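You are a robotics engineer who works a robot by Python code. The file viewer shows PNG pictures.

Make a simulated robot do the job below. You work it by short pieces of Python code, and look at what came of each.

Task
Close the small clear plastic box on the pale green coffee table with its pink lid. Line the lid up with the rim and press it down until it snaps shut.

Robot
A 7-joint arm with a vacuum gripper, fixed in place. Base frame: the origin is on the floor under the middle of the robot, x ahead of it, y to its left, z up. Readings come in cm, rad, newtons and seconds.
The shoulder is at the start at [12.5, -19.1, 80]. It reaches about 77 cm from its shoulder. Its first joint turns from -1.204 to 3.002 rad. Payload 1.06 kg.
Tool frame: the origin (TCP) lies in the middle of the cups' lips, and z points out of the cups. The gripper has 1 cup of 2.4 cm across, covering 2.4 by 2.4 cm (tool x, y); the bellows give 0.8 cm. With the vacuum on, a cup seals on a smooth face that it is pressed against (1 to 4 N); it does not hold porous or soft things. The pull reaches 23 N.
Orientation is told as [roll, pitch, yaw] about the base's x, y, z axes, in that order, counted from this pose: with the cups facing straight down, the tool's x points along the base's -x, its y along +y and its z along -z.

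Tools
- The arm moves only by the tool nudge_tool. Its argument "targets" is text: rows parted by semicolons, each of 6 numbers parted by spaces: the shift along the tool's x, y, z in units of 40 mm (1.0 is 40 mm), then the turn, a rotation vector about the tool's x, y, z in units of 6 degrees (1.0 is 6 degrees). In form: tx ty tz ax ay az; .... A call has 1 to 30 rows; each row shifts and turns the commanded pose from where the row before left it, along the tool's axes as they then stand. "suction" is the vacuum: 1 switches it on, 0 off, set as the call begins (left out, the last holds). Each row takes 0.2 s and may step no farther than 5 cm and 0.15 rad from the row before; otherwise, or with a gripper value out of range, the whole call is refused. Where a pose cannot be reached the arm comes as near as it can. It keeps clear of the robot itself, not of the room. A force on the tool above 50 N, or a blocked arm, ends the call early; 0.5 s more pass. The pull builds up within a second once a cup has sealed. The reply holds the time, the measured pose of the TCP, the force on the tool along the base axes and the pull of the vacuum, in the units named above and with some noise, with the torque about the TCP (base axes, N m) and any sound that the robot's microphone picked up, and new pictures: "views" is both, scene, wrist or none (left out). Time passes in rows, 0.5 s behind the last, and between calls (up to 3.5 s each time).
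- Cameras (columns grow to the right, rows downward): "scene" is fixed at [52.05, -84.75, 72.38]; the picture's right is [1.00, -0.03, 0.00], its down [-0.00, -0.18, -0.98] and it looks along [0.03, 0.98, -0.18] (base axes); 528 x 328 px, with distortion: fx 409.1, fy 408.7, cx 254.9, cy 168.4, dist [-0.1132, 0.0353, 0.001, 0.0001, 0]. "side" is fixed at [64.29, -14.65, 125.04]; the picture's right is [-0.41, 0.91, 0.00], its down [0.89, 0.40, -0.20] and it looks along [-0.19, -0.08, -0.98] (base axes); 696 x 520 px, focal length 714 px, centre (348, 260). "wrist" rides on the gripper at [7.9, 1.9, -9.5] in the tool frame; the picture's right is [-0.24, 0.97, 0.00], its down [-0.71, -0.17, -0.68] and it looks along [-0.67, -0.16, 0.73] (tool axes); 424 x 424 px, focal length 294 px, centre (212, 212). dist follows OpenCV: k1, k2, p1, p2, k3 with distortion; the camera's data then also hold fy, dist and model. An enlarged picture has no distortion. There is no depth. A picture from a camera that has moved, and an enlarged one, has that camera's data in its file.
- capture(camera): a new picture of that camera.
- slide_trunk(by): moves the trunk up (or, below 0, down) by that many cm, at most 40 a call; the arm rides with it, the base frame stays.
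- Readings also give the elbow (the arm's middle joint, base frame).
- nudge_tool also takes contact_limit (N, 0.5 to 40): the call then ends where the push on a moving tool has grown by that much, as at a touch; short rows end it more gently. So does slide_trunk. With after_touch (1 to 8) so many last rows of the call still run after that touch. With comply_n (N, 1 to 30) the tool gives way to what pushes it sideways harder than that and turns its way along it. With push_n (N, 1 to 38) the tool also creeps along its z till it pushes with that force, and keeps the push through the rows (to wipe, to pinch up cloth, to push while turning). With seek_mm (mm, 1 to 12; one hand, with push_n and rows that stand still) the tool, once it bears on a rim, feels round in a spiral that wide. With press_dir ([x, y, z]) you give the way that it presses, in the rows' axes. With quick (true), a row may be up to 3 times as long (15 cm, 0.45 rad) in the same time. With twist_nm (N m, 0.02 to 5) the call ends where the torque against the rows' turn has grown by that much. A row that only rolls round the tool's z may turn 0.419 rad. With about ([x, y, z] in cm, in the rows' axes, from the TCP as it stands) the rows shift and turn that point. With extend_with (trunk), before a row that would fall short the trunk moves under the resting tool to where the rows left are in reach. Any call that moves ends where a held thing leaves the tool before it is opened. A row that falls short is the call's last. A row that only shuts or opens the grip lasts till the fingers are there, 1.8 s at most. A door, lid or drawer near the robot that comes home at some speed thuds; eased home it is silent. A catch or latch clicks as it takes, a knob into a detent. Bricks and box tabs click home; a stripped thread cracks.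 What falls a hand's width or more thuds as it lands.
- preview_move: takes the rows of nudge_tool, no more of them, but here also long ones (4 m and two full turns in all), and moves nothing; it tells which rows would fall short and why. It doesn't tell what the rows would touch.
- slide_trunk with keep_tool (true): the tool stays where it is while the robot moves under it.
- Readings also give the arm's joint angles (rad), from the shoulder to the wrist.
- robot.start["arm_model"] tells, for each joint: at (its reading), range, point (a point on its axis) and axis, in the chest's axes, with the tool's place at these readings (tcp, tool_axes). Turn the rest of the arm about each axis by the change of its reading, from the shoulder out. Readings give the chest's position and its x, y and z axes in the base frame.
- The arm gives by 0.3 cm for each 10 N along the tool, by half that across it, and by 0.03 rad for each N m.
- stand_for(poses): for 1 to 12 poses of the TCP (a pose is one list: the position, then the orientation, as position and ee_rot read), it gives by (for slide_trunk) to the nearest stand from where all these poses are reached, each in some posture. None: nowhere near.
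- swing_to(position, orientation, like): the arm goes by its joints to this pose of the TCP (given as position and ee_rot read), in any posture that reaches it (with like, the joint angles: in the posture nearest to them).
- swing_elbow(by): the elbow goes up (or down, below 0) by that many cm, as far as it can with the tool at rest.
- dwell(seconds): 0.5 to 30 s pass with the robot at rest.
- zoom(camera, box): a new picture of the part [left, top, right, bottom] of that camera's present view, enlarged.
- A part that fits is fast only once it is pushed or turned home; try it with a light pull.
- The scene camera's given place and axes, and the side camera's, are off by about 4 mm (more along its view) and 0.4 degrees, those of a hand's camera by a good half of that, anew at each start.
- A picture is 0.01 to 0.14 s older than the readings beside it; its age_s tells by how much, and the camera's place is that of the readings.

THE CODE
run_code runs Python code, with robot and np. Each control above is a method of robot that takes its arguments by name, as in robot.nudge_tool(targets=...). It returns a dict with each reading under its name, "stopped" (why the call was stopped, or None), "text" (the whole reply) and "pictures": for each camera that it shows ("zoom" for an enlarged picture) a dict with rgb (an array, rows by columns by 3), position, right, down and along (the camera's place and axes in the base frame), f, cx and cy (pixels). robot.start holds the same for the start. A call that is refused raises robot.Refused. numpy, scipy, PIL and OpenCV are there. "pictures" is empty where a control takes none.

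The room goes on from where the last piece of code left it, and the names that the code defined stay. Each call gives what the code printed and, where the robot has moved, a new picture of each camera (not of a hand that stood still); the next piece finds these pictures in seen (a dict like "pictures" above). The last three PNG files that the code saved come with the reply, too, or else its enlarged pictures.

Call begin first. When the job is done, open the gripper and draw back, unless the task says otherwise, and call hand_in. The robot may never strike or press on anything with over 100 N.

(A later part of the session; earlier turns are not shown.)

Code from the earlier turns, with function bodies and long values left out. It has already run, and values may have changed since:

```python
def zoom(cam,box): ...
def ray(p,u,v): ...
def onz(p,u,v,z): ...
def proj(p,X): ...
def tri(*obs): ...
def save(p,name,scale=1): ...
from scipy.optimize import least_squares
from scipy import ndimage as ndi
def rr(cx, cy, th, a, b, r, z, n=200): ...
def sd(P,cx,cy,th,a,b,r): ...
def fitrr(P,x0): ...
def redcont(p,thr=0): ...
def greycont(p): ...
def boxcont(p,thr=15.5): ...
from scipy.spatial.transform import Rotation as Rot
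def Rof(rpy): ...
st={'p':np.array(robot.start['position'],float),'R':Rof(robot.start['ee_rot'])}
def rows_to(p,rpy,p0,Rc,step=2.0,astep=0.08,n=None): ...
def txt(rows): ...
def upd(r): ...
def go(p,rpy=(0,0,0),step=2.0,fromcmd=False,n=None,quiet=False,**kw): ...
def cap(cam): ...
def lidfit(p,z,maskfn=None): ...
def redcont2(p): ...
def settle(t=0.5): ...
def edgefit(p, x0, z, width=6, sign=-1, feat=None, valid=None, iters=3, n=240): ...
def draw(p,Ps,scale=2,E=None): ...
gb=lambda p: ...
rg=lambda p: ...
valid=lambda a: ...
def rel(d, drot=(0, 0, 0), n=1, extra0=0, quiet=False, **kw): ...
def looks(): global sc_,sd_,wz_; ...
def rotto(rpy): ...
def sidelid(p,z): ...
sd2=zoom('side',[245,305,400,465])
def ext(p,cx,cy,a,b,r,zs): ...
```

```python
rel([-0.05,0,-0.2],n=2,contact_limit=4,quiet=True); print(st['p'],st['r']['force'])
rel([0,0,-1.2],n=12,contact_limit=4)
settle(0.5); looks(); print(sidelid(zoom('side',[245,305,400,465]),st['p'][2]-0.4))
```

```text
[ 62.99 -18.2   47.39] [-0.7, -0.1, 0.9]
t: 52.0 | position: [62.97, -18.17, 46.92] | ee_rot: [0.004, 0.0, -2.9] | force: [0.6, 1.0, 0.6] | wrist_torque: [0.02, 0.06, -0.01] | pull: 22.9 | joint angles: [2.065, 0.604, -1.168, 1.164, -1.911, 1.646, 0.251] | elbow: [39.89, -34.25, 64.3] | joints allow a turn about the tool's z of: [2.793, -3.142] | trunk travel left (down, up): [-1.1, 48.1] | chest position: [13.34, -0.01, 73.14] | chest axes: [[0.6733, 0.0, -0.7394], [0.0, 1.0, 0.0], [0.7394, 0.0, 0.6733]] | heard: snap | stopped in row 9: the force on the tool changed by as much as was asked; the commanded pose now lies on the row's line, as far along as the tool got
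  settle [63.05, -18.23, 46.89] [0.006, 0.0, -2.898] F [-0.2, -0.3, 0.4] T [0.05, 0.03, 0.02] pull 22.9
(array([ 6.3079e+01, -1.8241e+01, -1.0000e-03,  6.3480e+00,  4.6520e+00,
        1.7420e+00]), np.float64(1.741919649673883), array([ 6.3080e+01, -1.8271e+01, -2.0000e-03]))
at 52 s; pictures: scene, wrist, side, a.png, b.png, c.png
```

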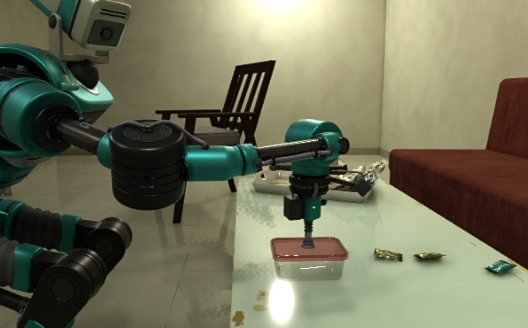

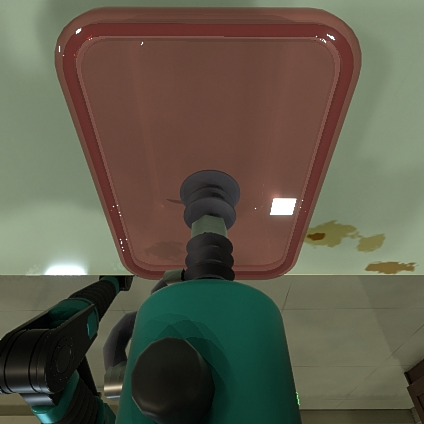

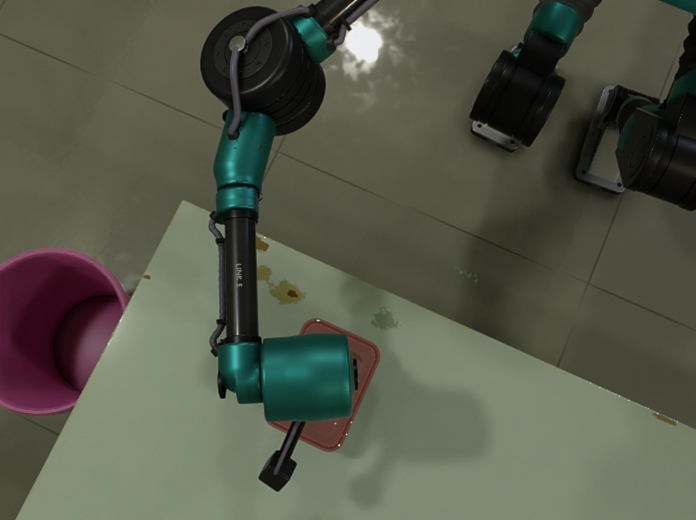

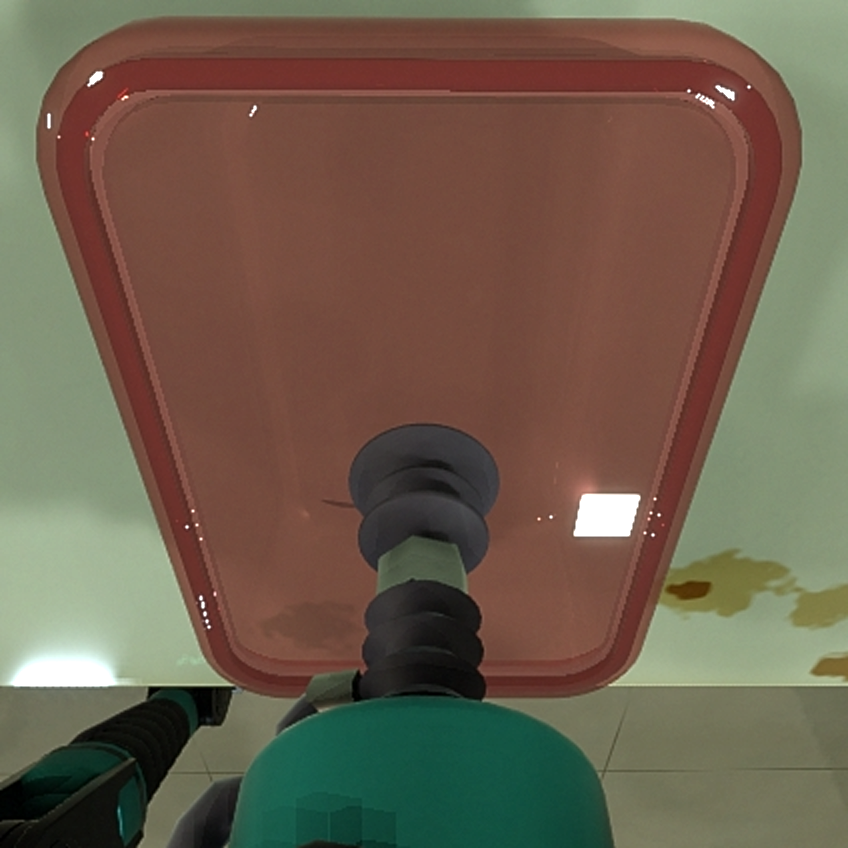

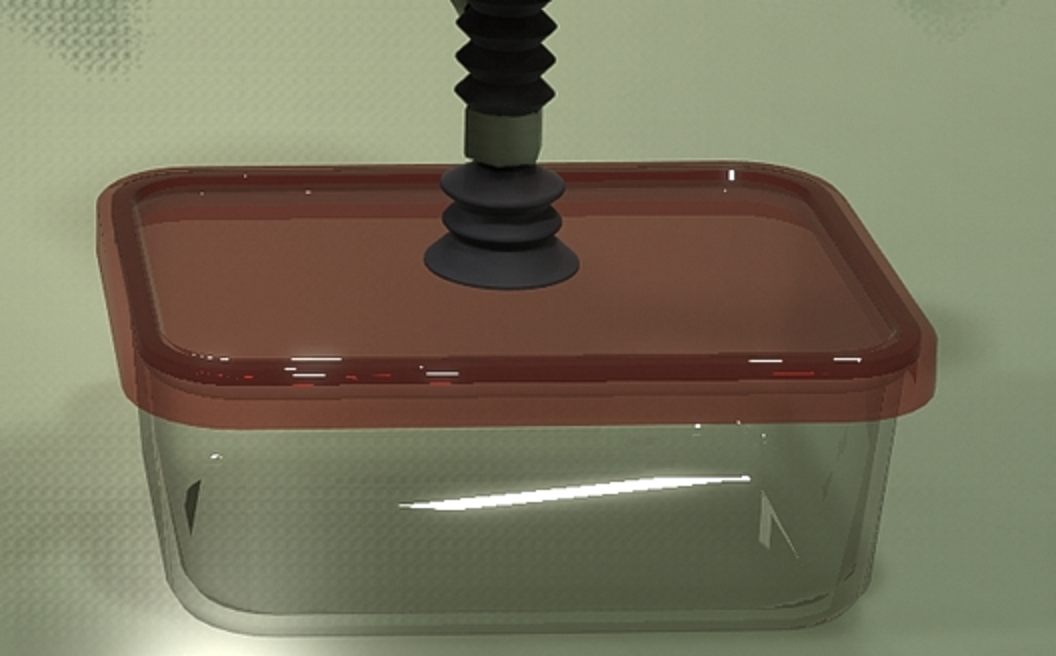

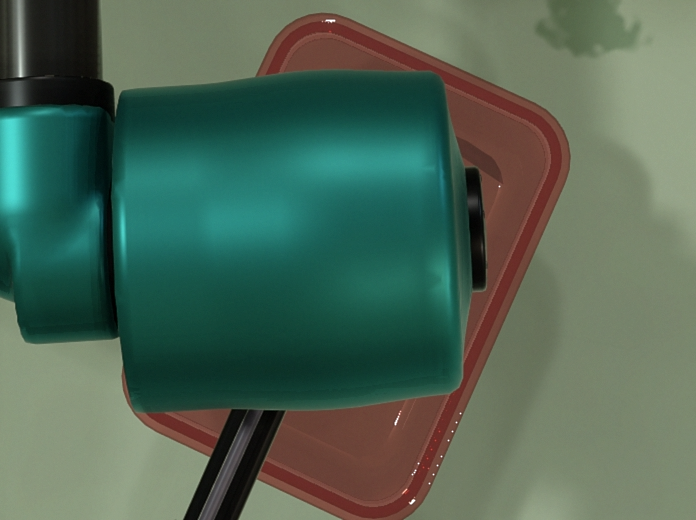

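```python
sc0=sc_
for i in range(14):
    r=rel([0,0,-0.15],n=1,extra0=2,quiet=True)
    print(r['position'],r['ee_rot'],r['force'],r.get('mean force'),r['wrist_torque'],r.get('heard'),r['stopped'])
    if r['force'][2]>20: break
looks()
```

```text
[62.84, -18.07, 46.75] [0.004, 0.0, -2.9] [0.5, -0.8, 2.8] [0.73, 0.18, 3.36] [0.03, 0.09, -0.03] None None
[62.89, -18.12, 46.74] [0.004, 0.002, -2.9] [-0.4, -0.7, 6.4] [-0.7, -0.74, 7.31] [0.03, 0.08, -0.03] None None
[62.9, -18.16, 46.73] [0.004, 0.002, -2.9] [-1.2, 2.3, 7.6] [-0.74, 1.64, 6.71] [0.0, 0.09, -0.03] None None
[62.98, -18.16, 46.67] [0.004, 0.002, -2.9] [-1.3, -1.4, 9.6] [-0.81, 0.1, 9.26] [0.03, 0.11, 0.0] None None
[62.91, -18.15, 46.59] [0.002, 0.003, -2.897] [-1.7, 1.3, 9.9] [-1.26, 0.9, 10.72] [0.05, 0.11, 0.01] None None
[62.94, -18.13, 46.47] [0.004, 0.003, -2.899] [1.3, -2.0, 10.1] [1.41, -1.16, 10.6] [0.0, 0.13, 0.01] None None
[63.07, -18.16, 46.28] [0.004, 0.003, -2.899] [-1.9, -1.7, 13.3] [-1.39, -1.6, 12.73] [0.02, 0.09, 0.01] None None
[63.08, -18.2, 46.12] [0.003, 0.007, -2.901] [1.4, -2.3, 12.7] [-1.99, -1.47, 13.86] [0.05, 0.1, 0.02] None None
[62.94, -18.16, 46.21] [0.005, 0.007, -2.901] [1.5, -0.4, 12.4] [0.51, -1.64, 14.01] [0.04, 0.13, -0.02] None None
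[63.01, -18.16, 46.01] [0.003, 0.007, -2.901] [-1.9, 1.0, 13.4] [-2.83, -0.15, 14.7] [-0.01, 0.08, -0.02] None None
[63.01, -18.16, 45.96] [0.003, 0.007, -2.898] [-0.3, -0.3, 16.5] [0.13, 0.22, 16.34] [-0.01, 0.08, 0.01] None None
[63.06, -18.18, 46.0] [0.003, 0.007, -2.898] [-0.5, -0.2, 18.4] [0.44, -0.07, 18.66] [0.0, 0.09, 0.02] None None
[63.06, -18.17, 45.98] [0.003, 0.009, -2.898] [-1.0, 0.0, 21.6] [0.02, -0.21, 22.33] [0.03, 0.11, -0.03] None None
at 62 s; pictures: scene, wrist, side, a.png, b.png, c.png
```

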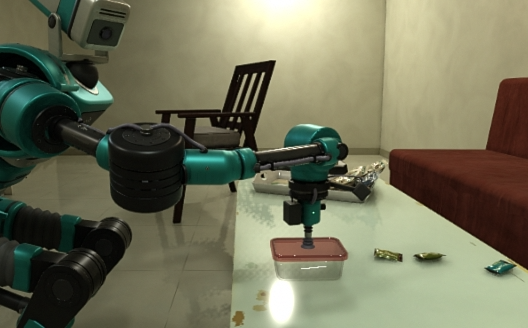

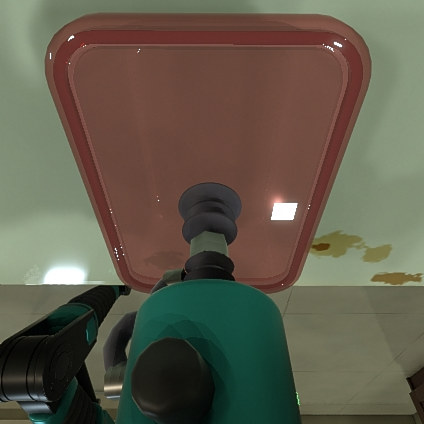

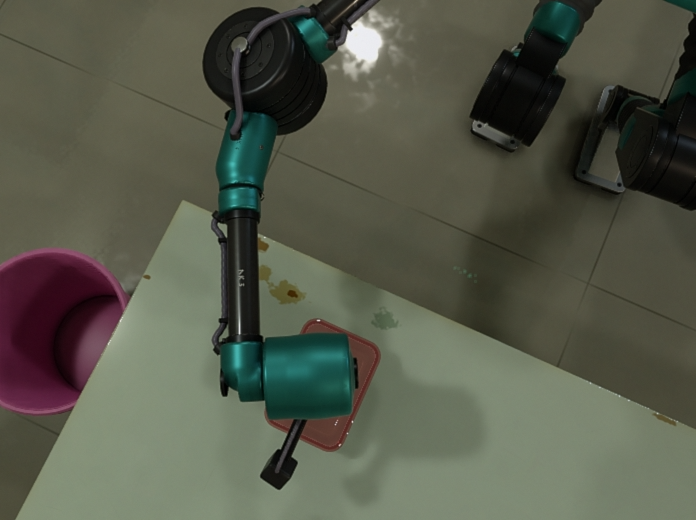

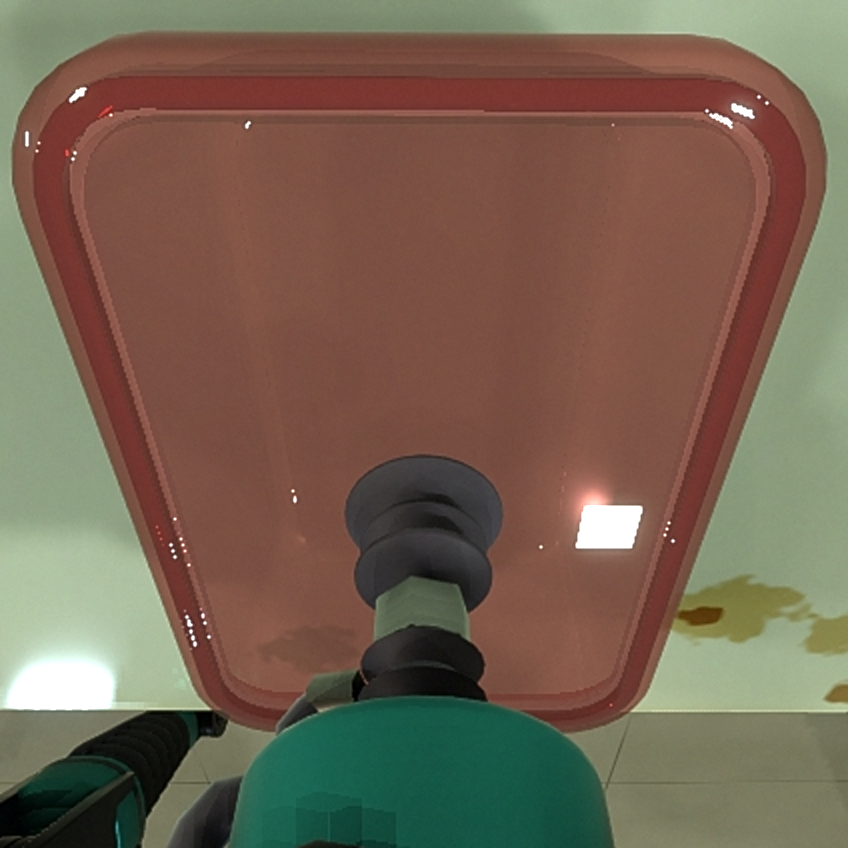

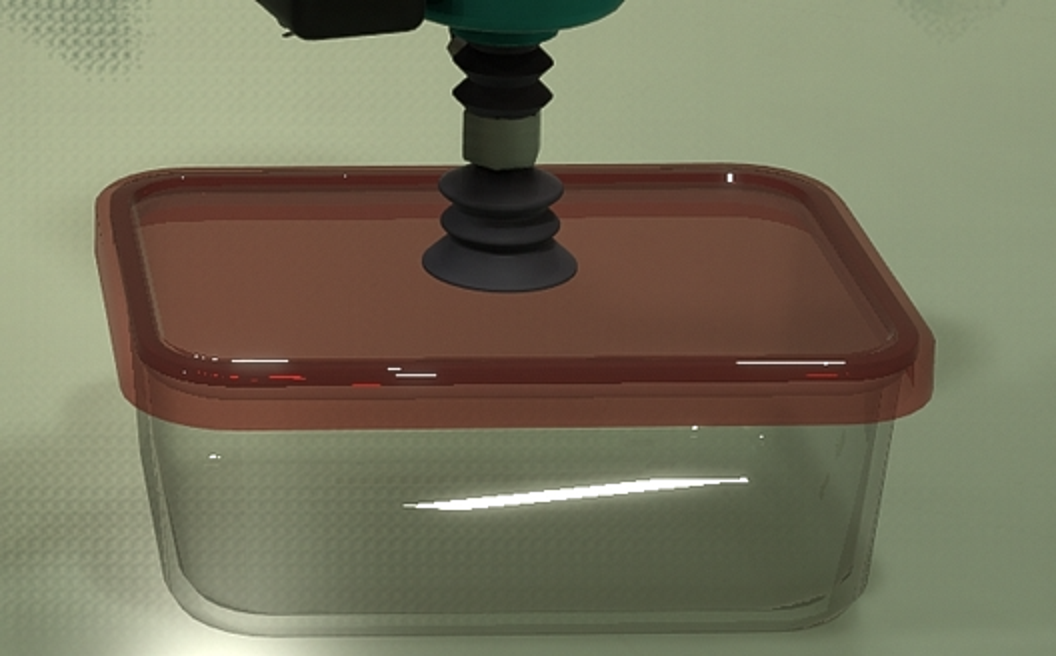

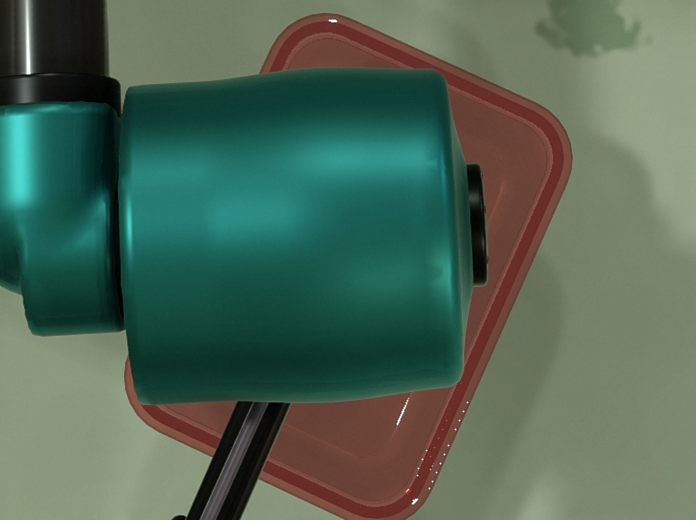

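```python
rel([0,0,1.95],n=10,extra0=2)
rel([0,0,0.5],n=4,extra0=3)
s_up=zoom('scene',[262,222,358,282]); save(s_up,'a.png',2)
```

```text
t: 64.2 | position: [63.0, -18.19, 46.81] | ee_rot: [0.005, 0.001, -2.9] | force: [0.7, 0.4, -0.3] | mean force: [0.35, -0.05, -0.4] | wrist_torque: [-0.01, -0.02, 0.0] | pull: 23.2 | joint angles: [2.066, 0.6, -1.168, 1.161, -1.913, 1.644, 0.25] | elbow: [39.99, -33.83, 64.24] | joints allow a turn about the tool's z of: [2.793, -3.142] | trunk travel left (down, up): [-1.1, 48.1] | chest position: [13.31, 0.03, 73.2] | chest axes: [[0.6733, 0.0, -0.7394], [0.0, 1.0, 0.0], [0.7394, 0.0, 0.6733]]
t: 65.7 | position: [62.94, -18.15, 47.2] | ee_rot: [0.005, 0.001, -2.9] | force: [0.0, -0.3, 0.3] | mean force: [-0.01, -0.15, -0.37] | wrist_torque: [-0.01, 0.01, 0.0] | pull: 22.6 | joint angles: [2.072, 0.604, -1.166, 1.168, -1.909, 1.653, 0.253] | elbow: [40.0, -34.12, 64.35] | joints allow a turn about the tool's z of: [2.793, -3.142] | trunk travel left (down, up): [-1.1, 48.1] | chest position: [13.31, 0.03, 73.2] | chest axes: [[0.6733, 0.0, -0.7394], [0.0, 1.0, 0.0], [0.7394, 0.0, 0.6733]]
at 66 s; pictures: scene, wrist, side, a.png
```

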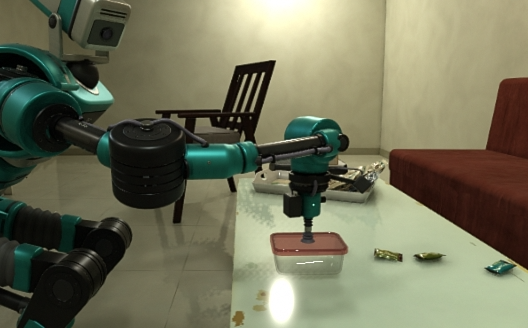

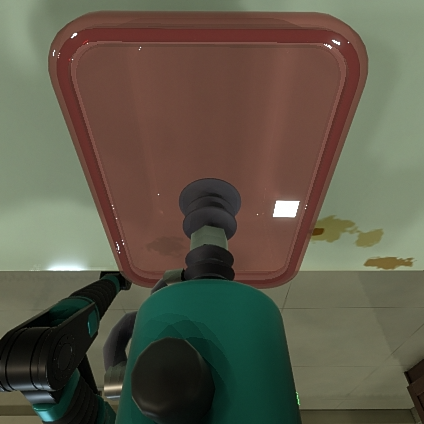

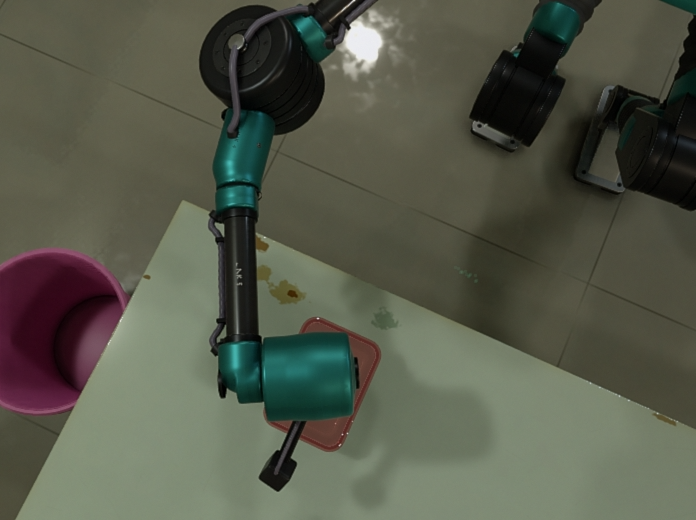

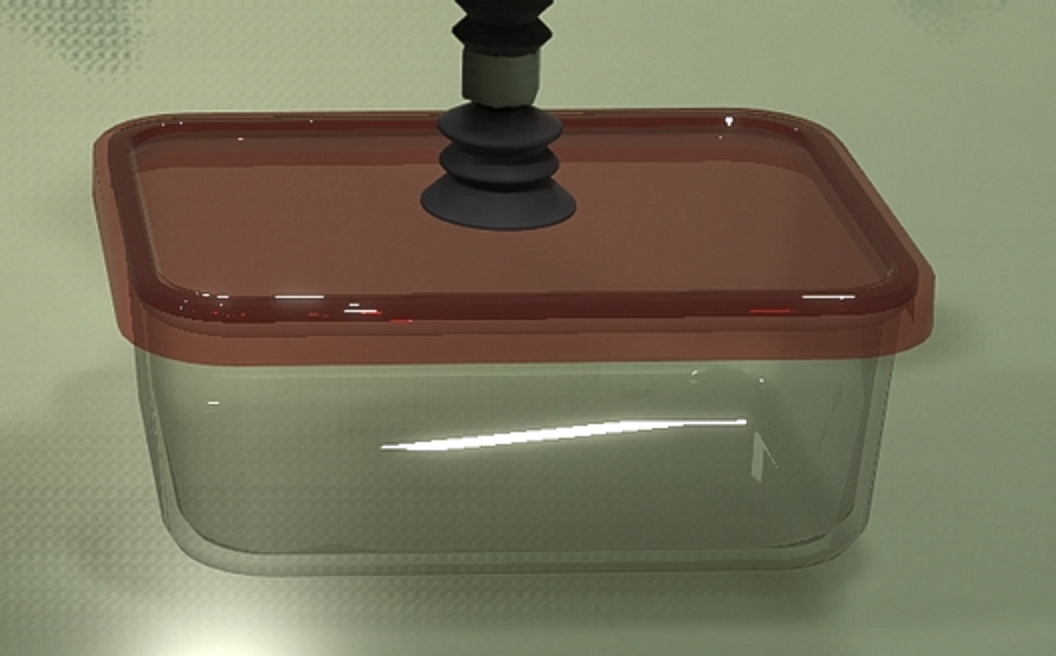

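```python
r=rel([0,0,-1.8],n=15,contact_limit=4)
r=rel([0,0,0],n=3)
save(zoom('scene',[262,222,358,282]),'a.png',2)
if r['mean force'][2]>1.0:
    r=rel([0,0,0],n=8,suction=0)
    if r['pull']<1:
        rel([0,0,2.0],n=10); rel([0,0,8],n=6,extra0=2)
save(zoom('scene',[262,222,358,282]),'b.png',2)
```

```text
t: 68.3 | position: [62.94, -18.09, 46.41] | ee_rot: [0.005, 0.001, -2.9] | force: [0.4, 0.2, 1.4] | wrist_torque: [0.07, 0.01, 0.02] | pull: 22.8 | joint angles: [2.059, 0.602, -1.168, 1.161, -1.915, 1.637, 0.248] | elbow: [40.17, -34.25, 63.64] | joints allow a turn about the tool's z of: [2.793, -3.142] | trunk travel left (down, up): [-1.1, 48.1] | chest position: [13.31, 0.03, 73.2] | chest axes: [[0.6733, 0.0, -0.7394], [0.0, 1.0, 0.0], [0.7394, 0.0, 0.6733]] | stopped in row 10: the force on the tool changed by as much as was asked; the commanded pose now lies on the row's line, as far along as the tool got
t: 68.9 | position: [62.94, -18.09, 46.44] | ee_rot: [0.005, 0.001, -2.9] | force: [-0.1, 1.2, 1.0] | mean force: [0.11, -0.17, 0.82] | wrist_torque: [0.0, 0.04, -0.02] | pull: 23.3 | joint angles: [2.059, 0.602, -1.168, 1.161, -1.915, 1.637, 0.248] | elbow: [40.17, -34.25, 63.64] | joints allow a turn about the tool's z of: [2.793, -3.142] | trunk travel left (down, up): [-1.1, 48.1] | chest position: [13.3, 0.03, 73.2] | chest axes: [[0.6733, 0.0, -0.7393], [0.0, 1.0, 0.0], [0.7393, 0.0, 0.6733]]
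at 69 s; pictures: scene, wrist, side, a.png, b.png
```

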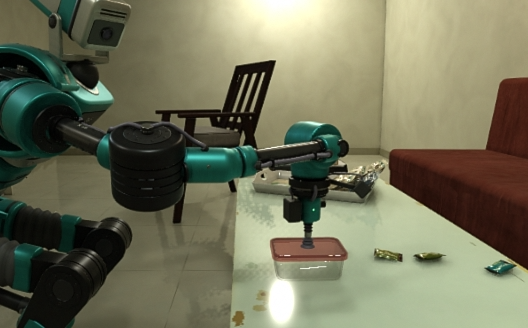

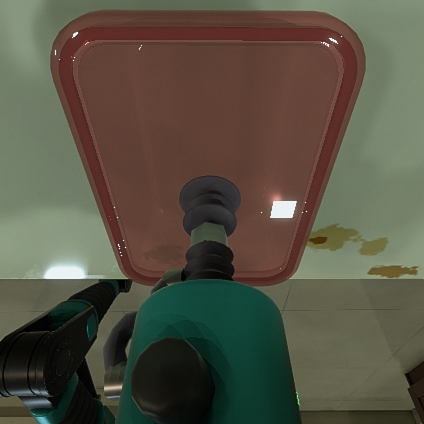

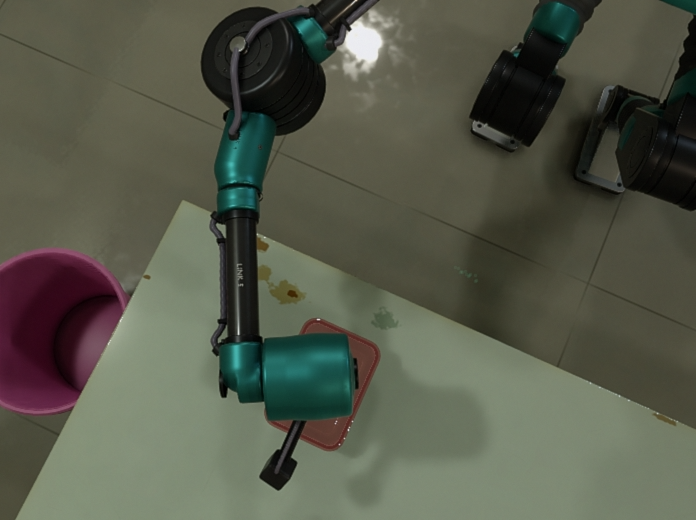

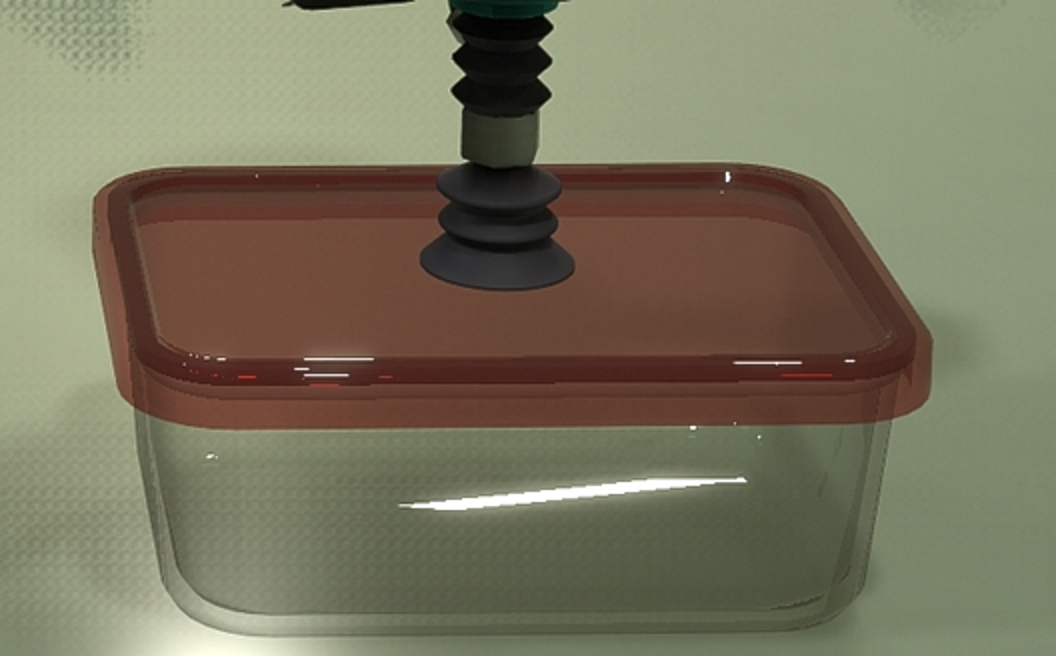

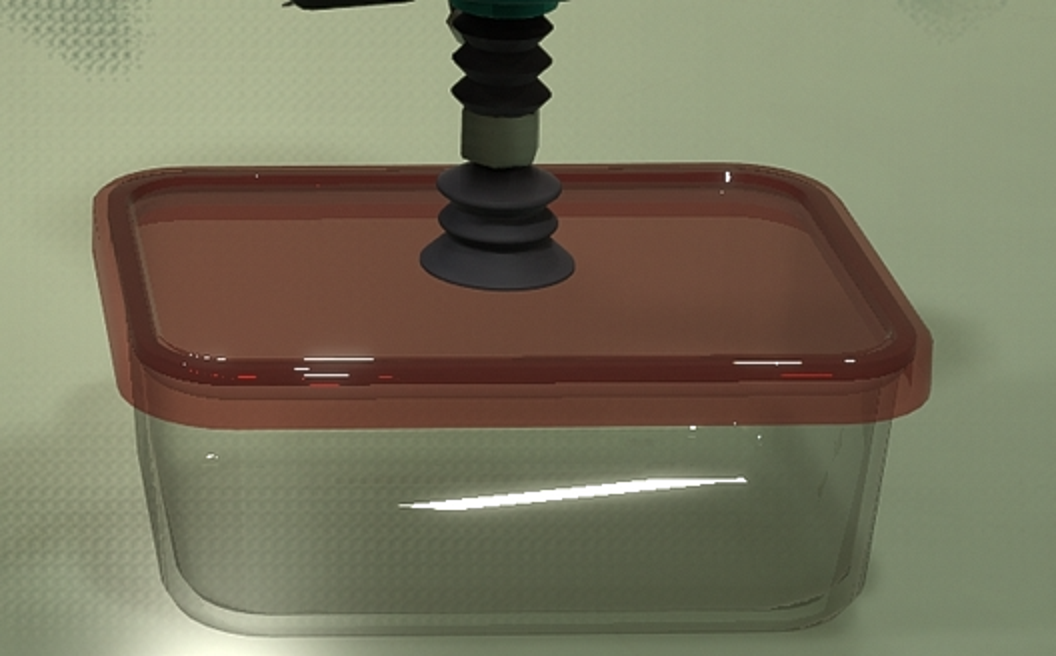

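```python
r=rel([0,0,0],n=8,suction=0)
if r['pull']<1:
    rel([0,0,2.0],n=10); rel([0,0,10],n=7,extra0=1); rel([-14,0,4],n=8,extra0=2)
save(zoom('scene',[262,222,358,282]),'a.png',2)
s=zoom('side',[245,305,400,465]); save(draw(s,[],1),'b.png')
c=redcont(s); P=np.array([onz(s,u+.5,v+.5,46.5) for u,v in c]); print(fitrr(P,[63,-18,0,6.3,4.7,1.7]))
```

```text
t: 71.1 | position: [62.96, -18.18, 46.52] | ee_rot: [0.004, 0.001, -2.9] | force: [0.1, -0.1, 2.6] | mean force: [-0.04, -0.37, 2.73] | wrist_torque: [0.02, 0.0, 0.02] | pull: 0.1 | joint angles: [2.059, 0.602, -1.168, 1.161, -1.915, 1.637, 0.248] | elbow: [40.17, -34.25, 63.64] | joints allow a turn about the tool's z of: [2.793, -3.142] | trunk travel left (down, up): [-1.1, 48.1] | chest position: [13.29, 0.03, 73.2] | chest axes: [[0.6734, 0.0, -0.7392], [0.0, 1.0, 0.0], [0.7392, 0.0, 0.6734]]
t: 73.4 | position: [62.95, -18.31, 48.39] | ee_rot: [0.004, -0.001, -2.9] | force: [-0.1, 0.0, -0.9] | wrist_torque: [-0.03, 0.01, -0.01] | pull: 0.1 | joint angles: [2.089, 0.607, -1.159, 1.175, -1.901, 1.677, 0.255] | elbow: [40.13, -34.12, 64.63] | joints allow a turn about the tool's z of: [2.793, -3.142] | trunk travel left (down, up): [-1.1, 48.1] | chest position: [13.31, 0.03, 73.2] | chest axes: [[0.6733, 0.0, -0.7394], [0.0, 1.0, 0.0], [0.7394, 0.0, 0.6733]]
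t: 75.2 | position: [63.04, -18.12, 58.6] | ee_rot: [0.004, 0.001, -2.9] | force: [1.1, 0.9, -0.4] | wrist_torque: [-0.04, 0.0, 0.01] | pull: 0.1 | joint angles: [2.309, 0.606, -1.18, 1.164, -1.785, 1.848, 0.272] | elbow: [40.79, -34.15, 69.81] | joints allow a turn about the tool's z of: [2.793, -3.142] | trunk travel left (down, up): [-0.5, 48.7] | chest position: [13.44, 0.05, 72.64] | chest axes: [[0.6745, 0.0, -0.7382], [0.0, 1.0, 0.0001], [0.7382, 0.0, 0.6745]]
t: 77.4 | position: [48.94, -18.48, 62.34] | ee_rot: [0.005, 0.001, -2.9] | force: [-0.3, 0.2, -0.4] | mean force: [-0.52, 0.09, 0.42] | wrist_torque: [-0.01, 0.0, 0.01] | pull: 0.1 | joint angles: [2.436, 0.918, -1.304, 1.824, -1.48, 1.85, 0.679] | elbow: [35.25, -41.51, 72.76] | joints allow a turn about the tool's z of: [2.269, -3.665] | trunk travel left (down, up): [-0.5, 48.7] | chest position: [13.43, -0.08, 72.67] | chest axes: [[0.6741, 0.0, -0.7387], [0.0, 1.0, 0.0], [0.7387, 0.0, 0.6741]]
(array([ 6.30039722e+01, -1.82125709e+01, -1.19992414e-03,  6.34896666e+00,
        4.64203468e+00,  1.73637317e+00]), np.float64(0.26580588581145664))
at 77 s; pictures: scene, wrist, side, a.png, b.png
```

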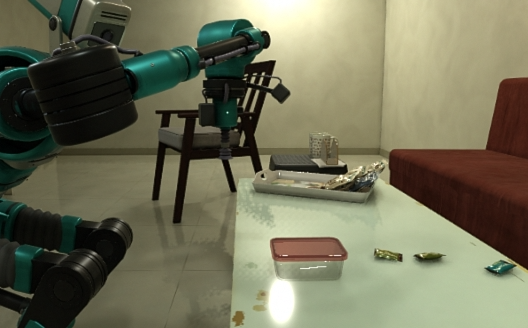

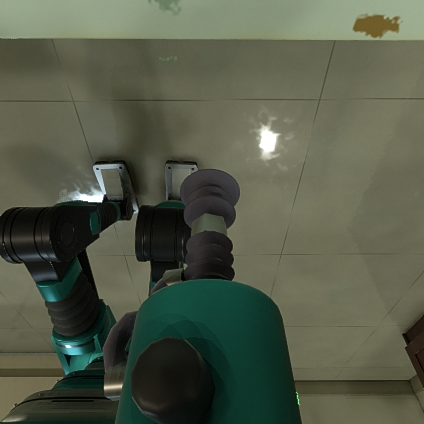

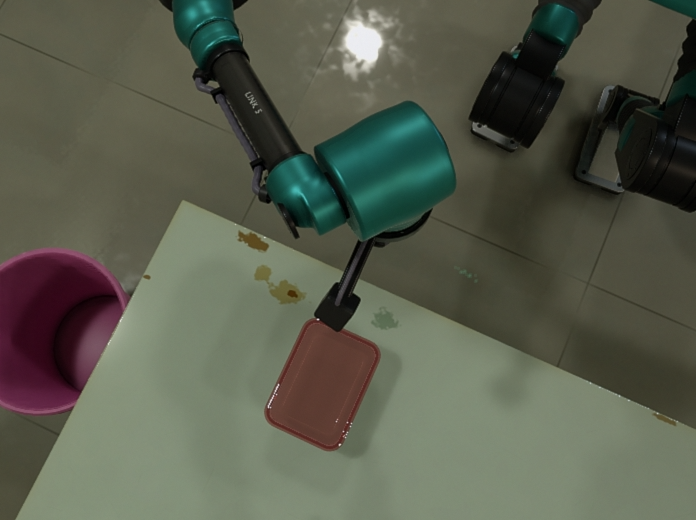

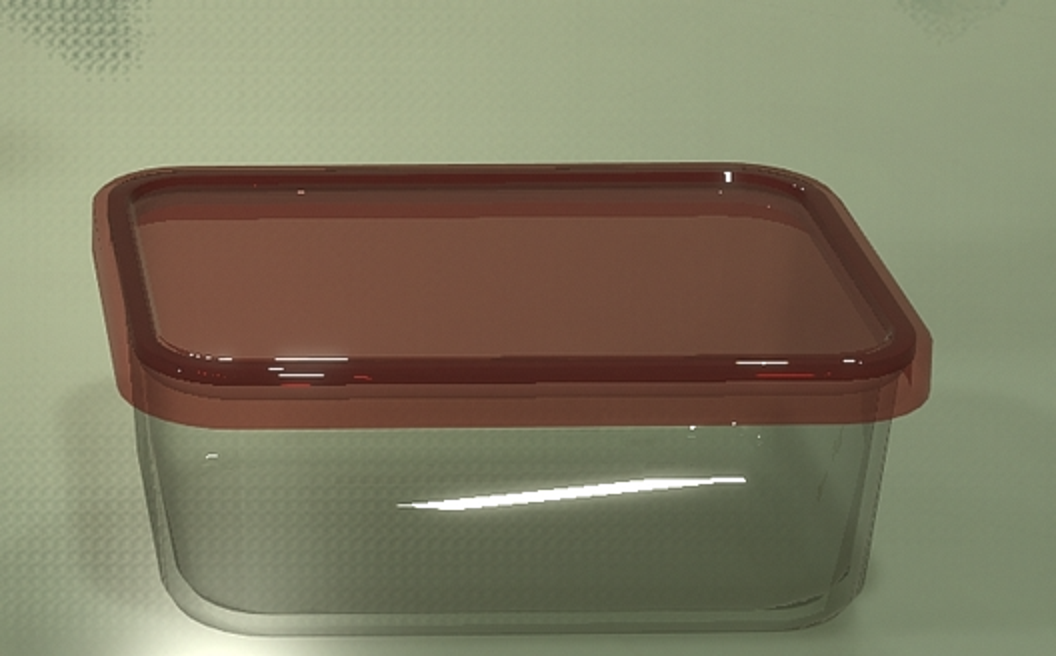

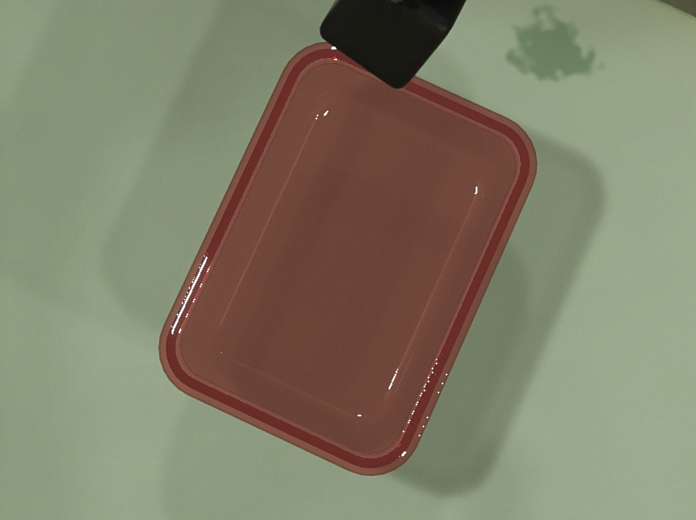

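Request:
hand_in()

```text
Handed in.
```

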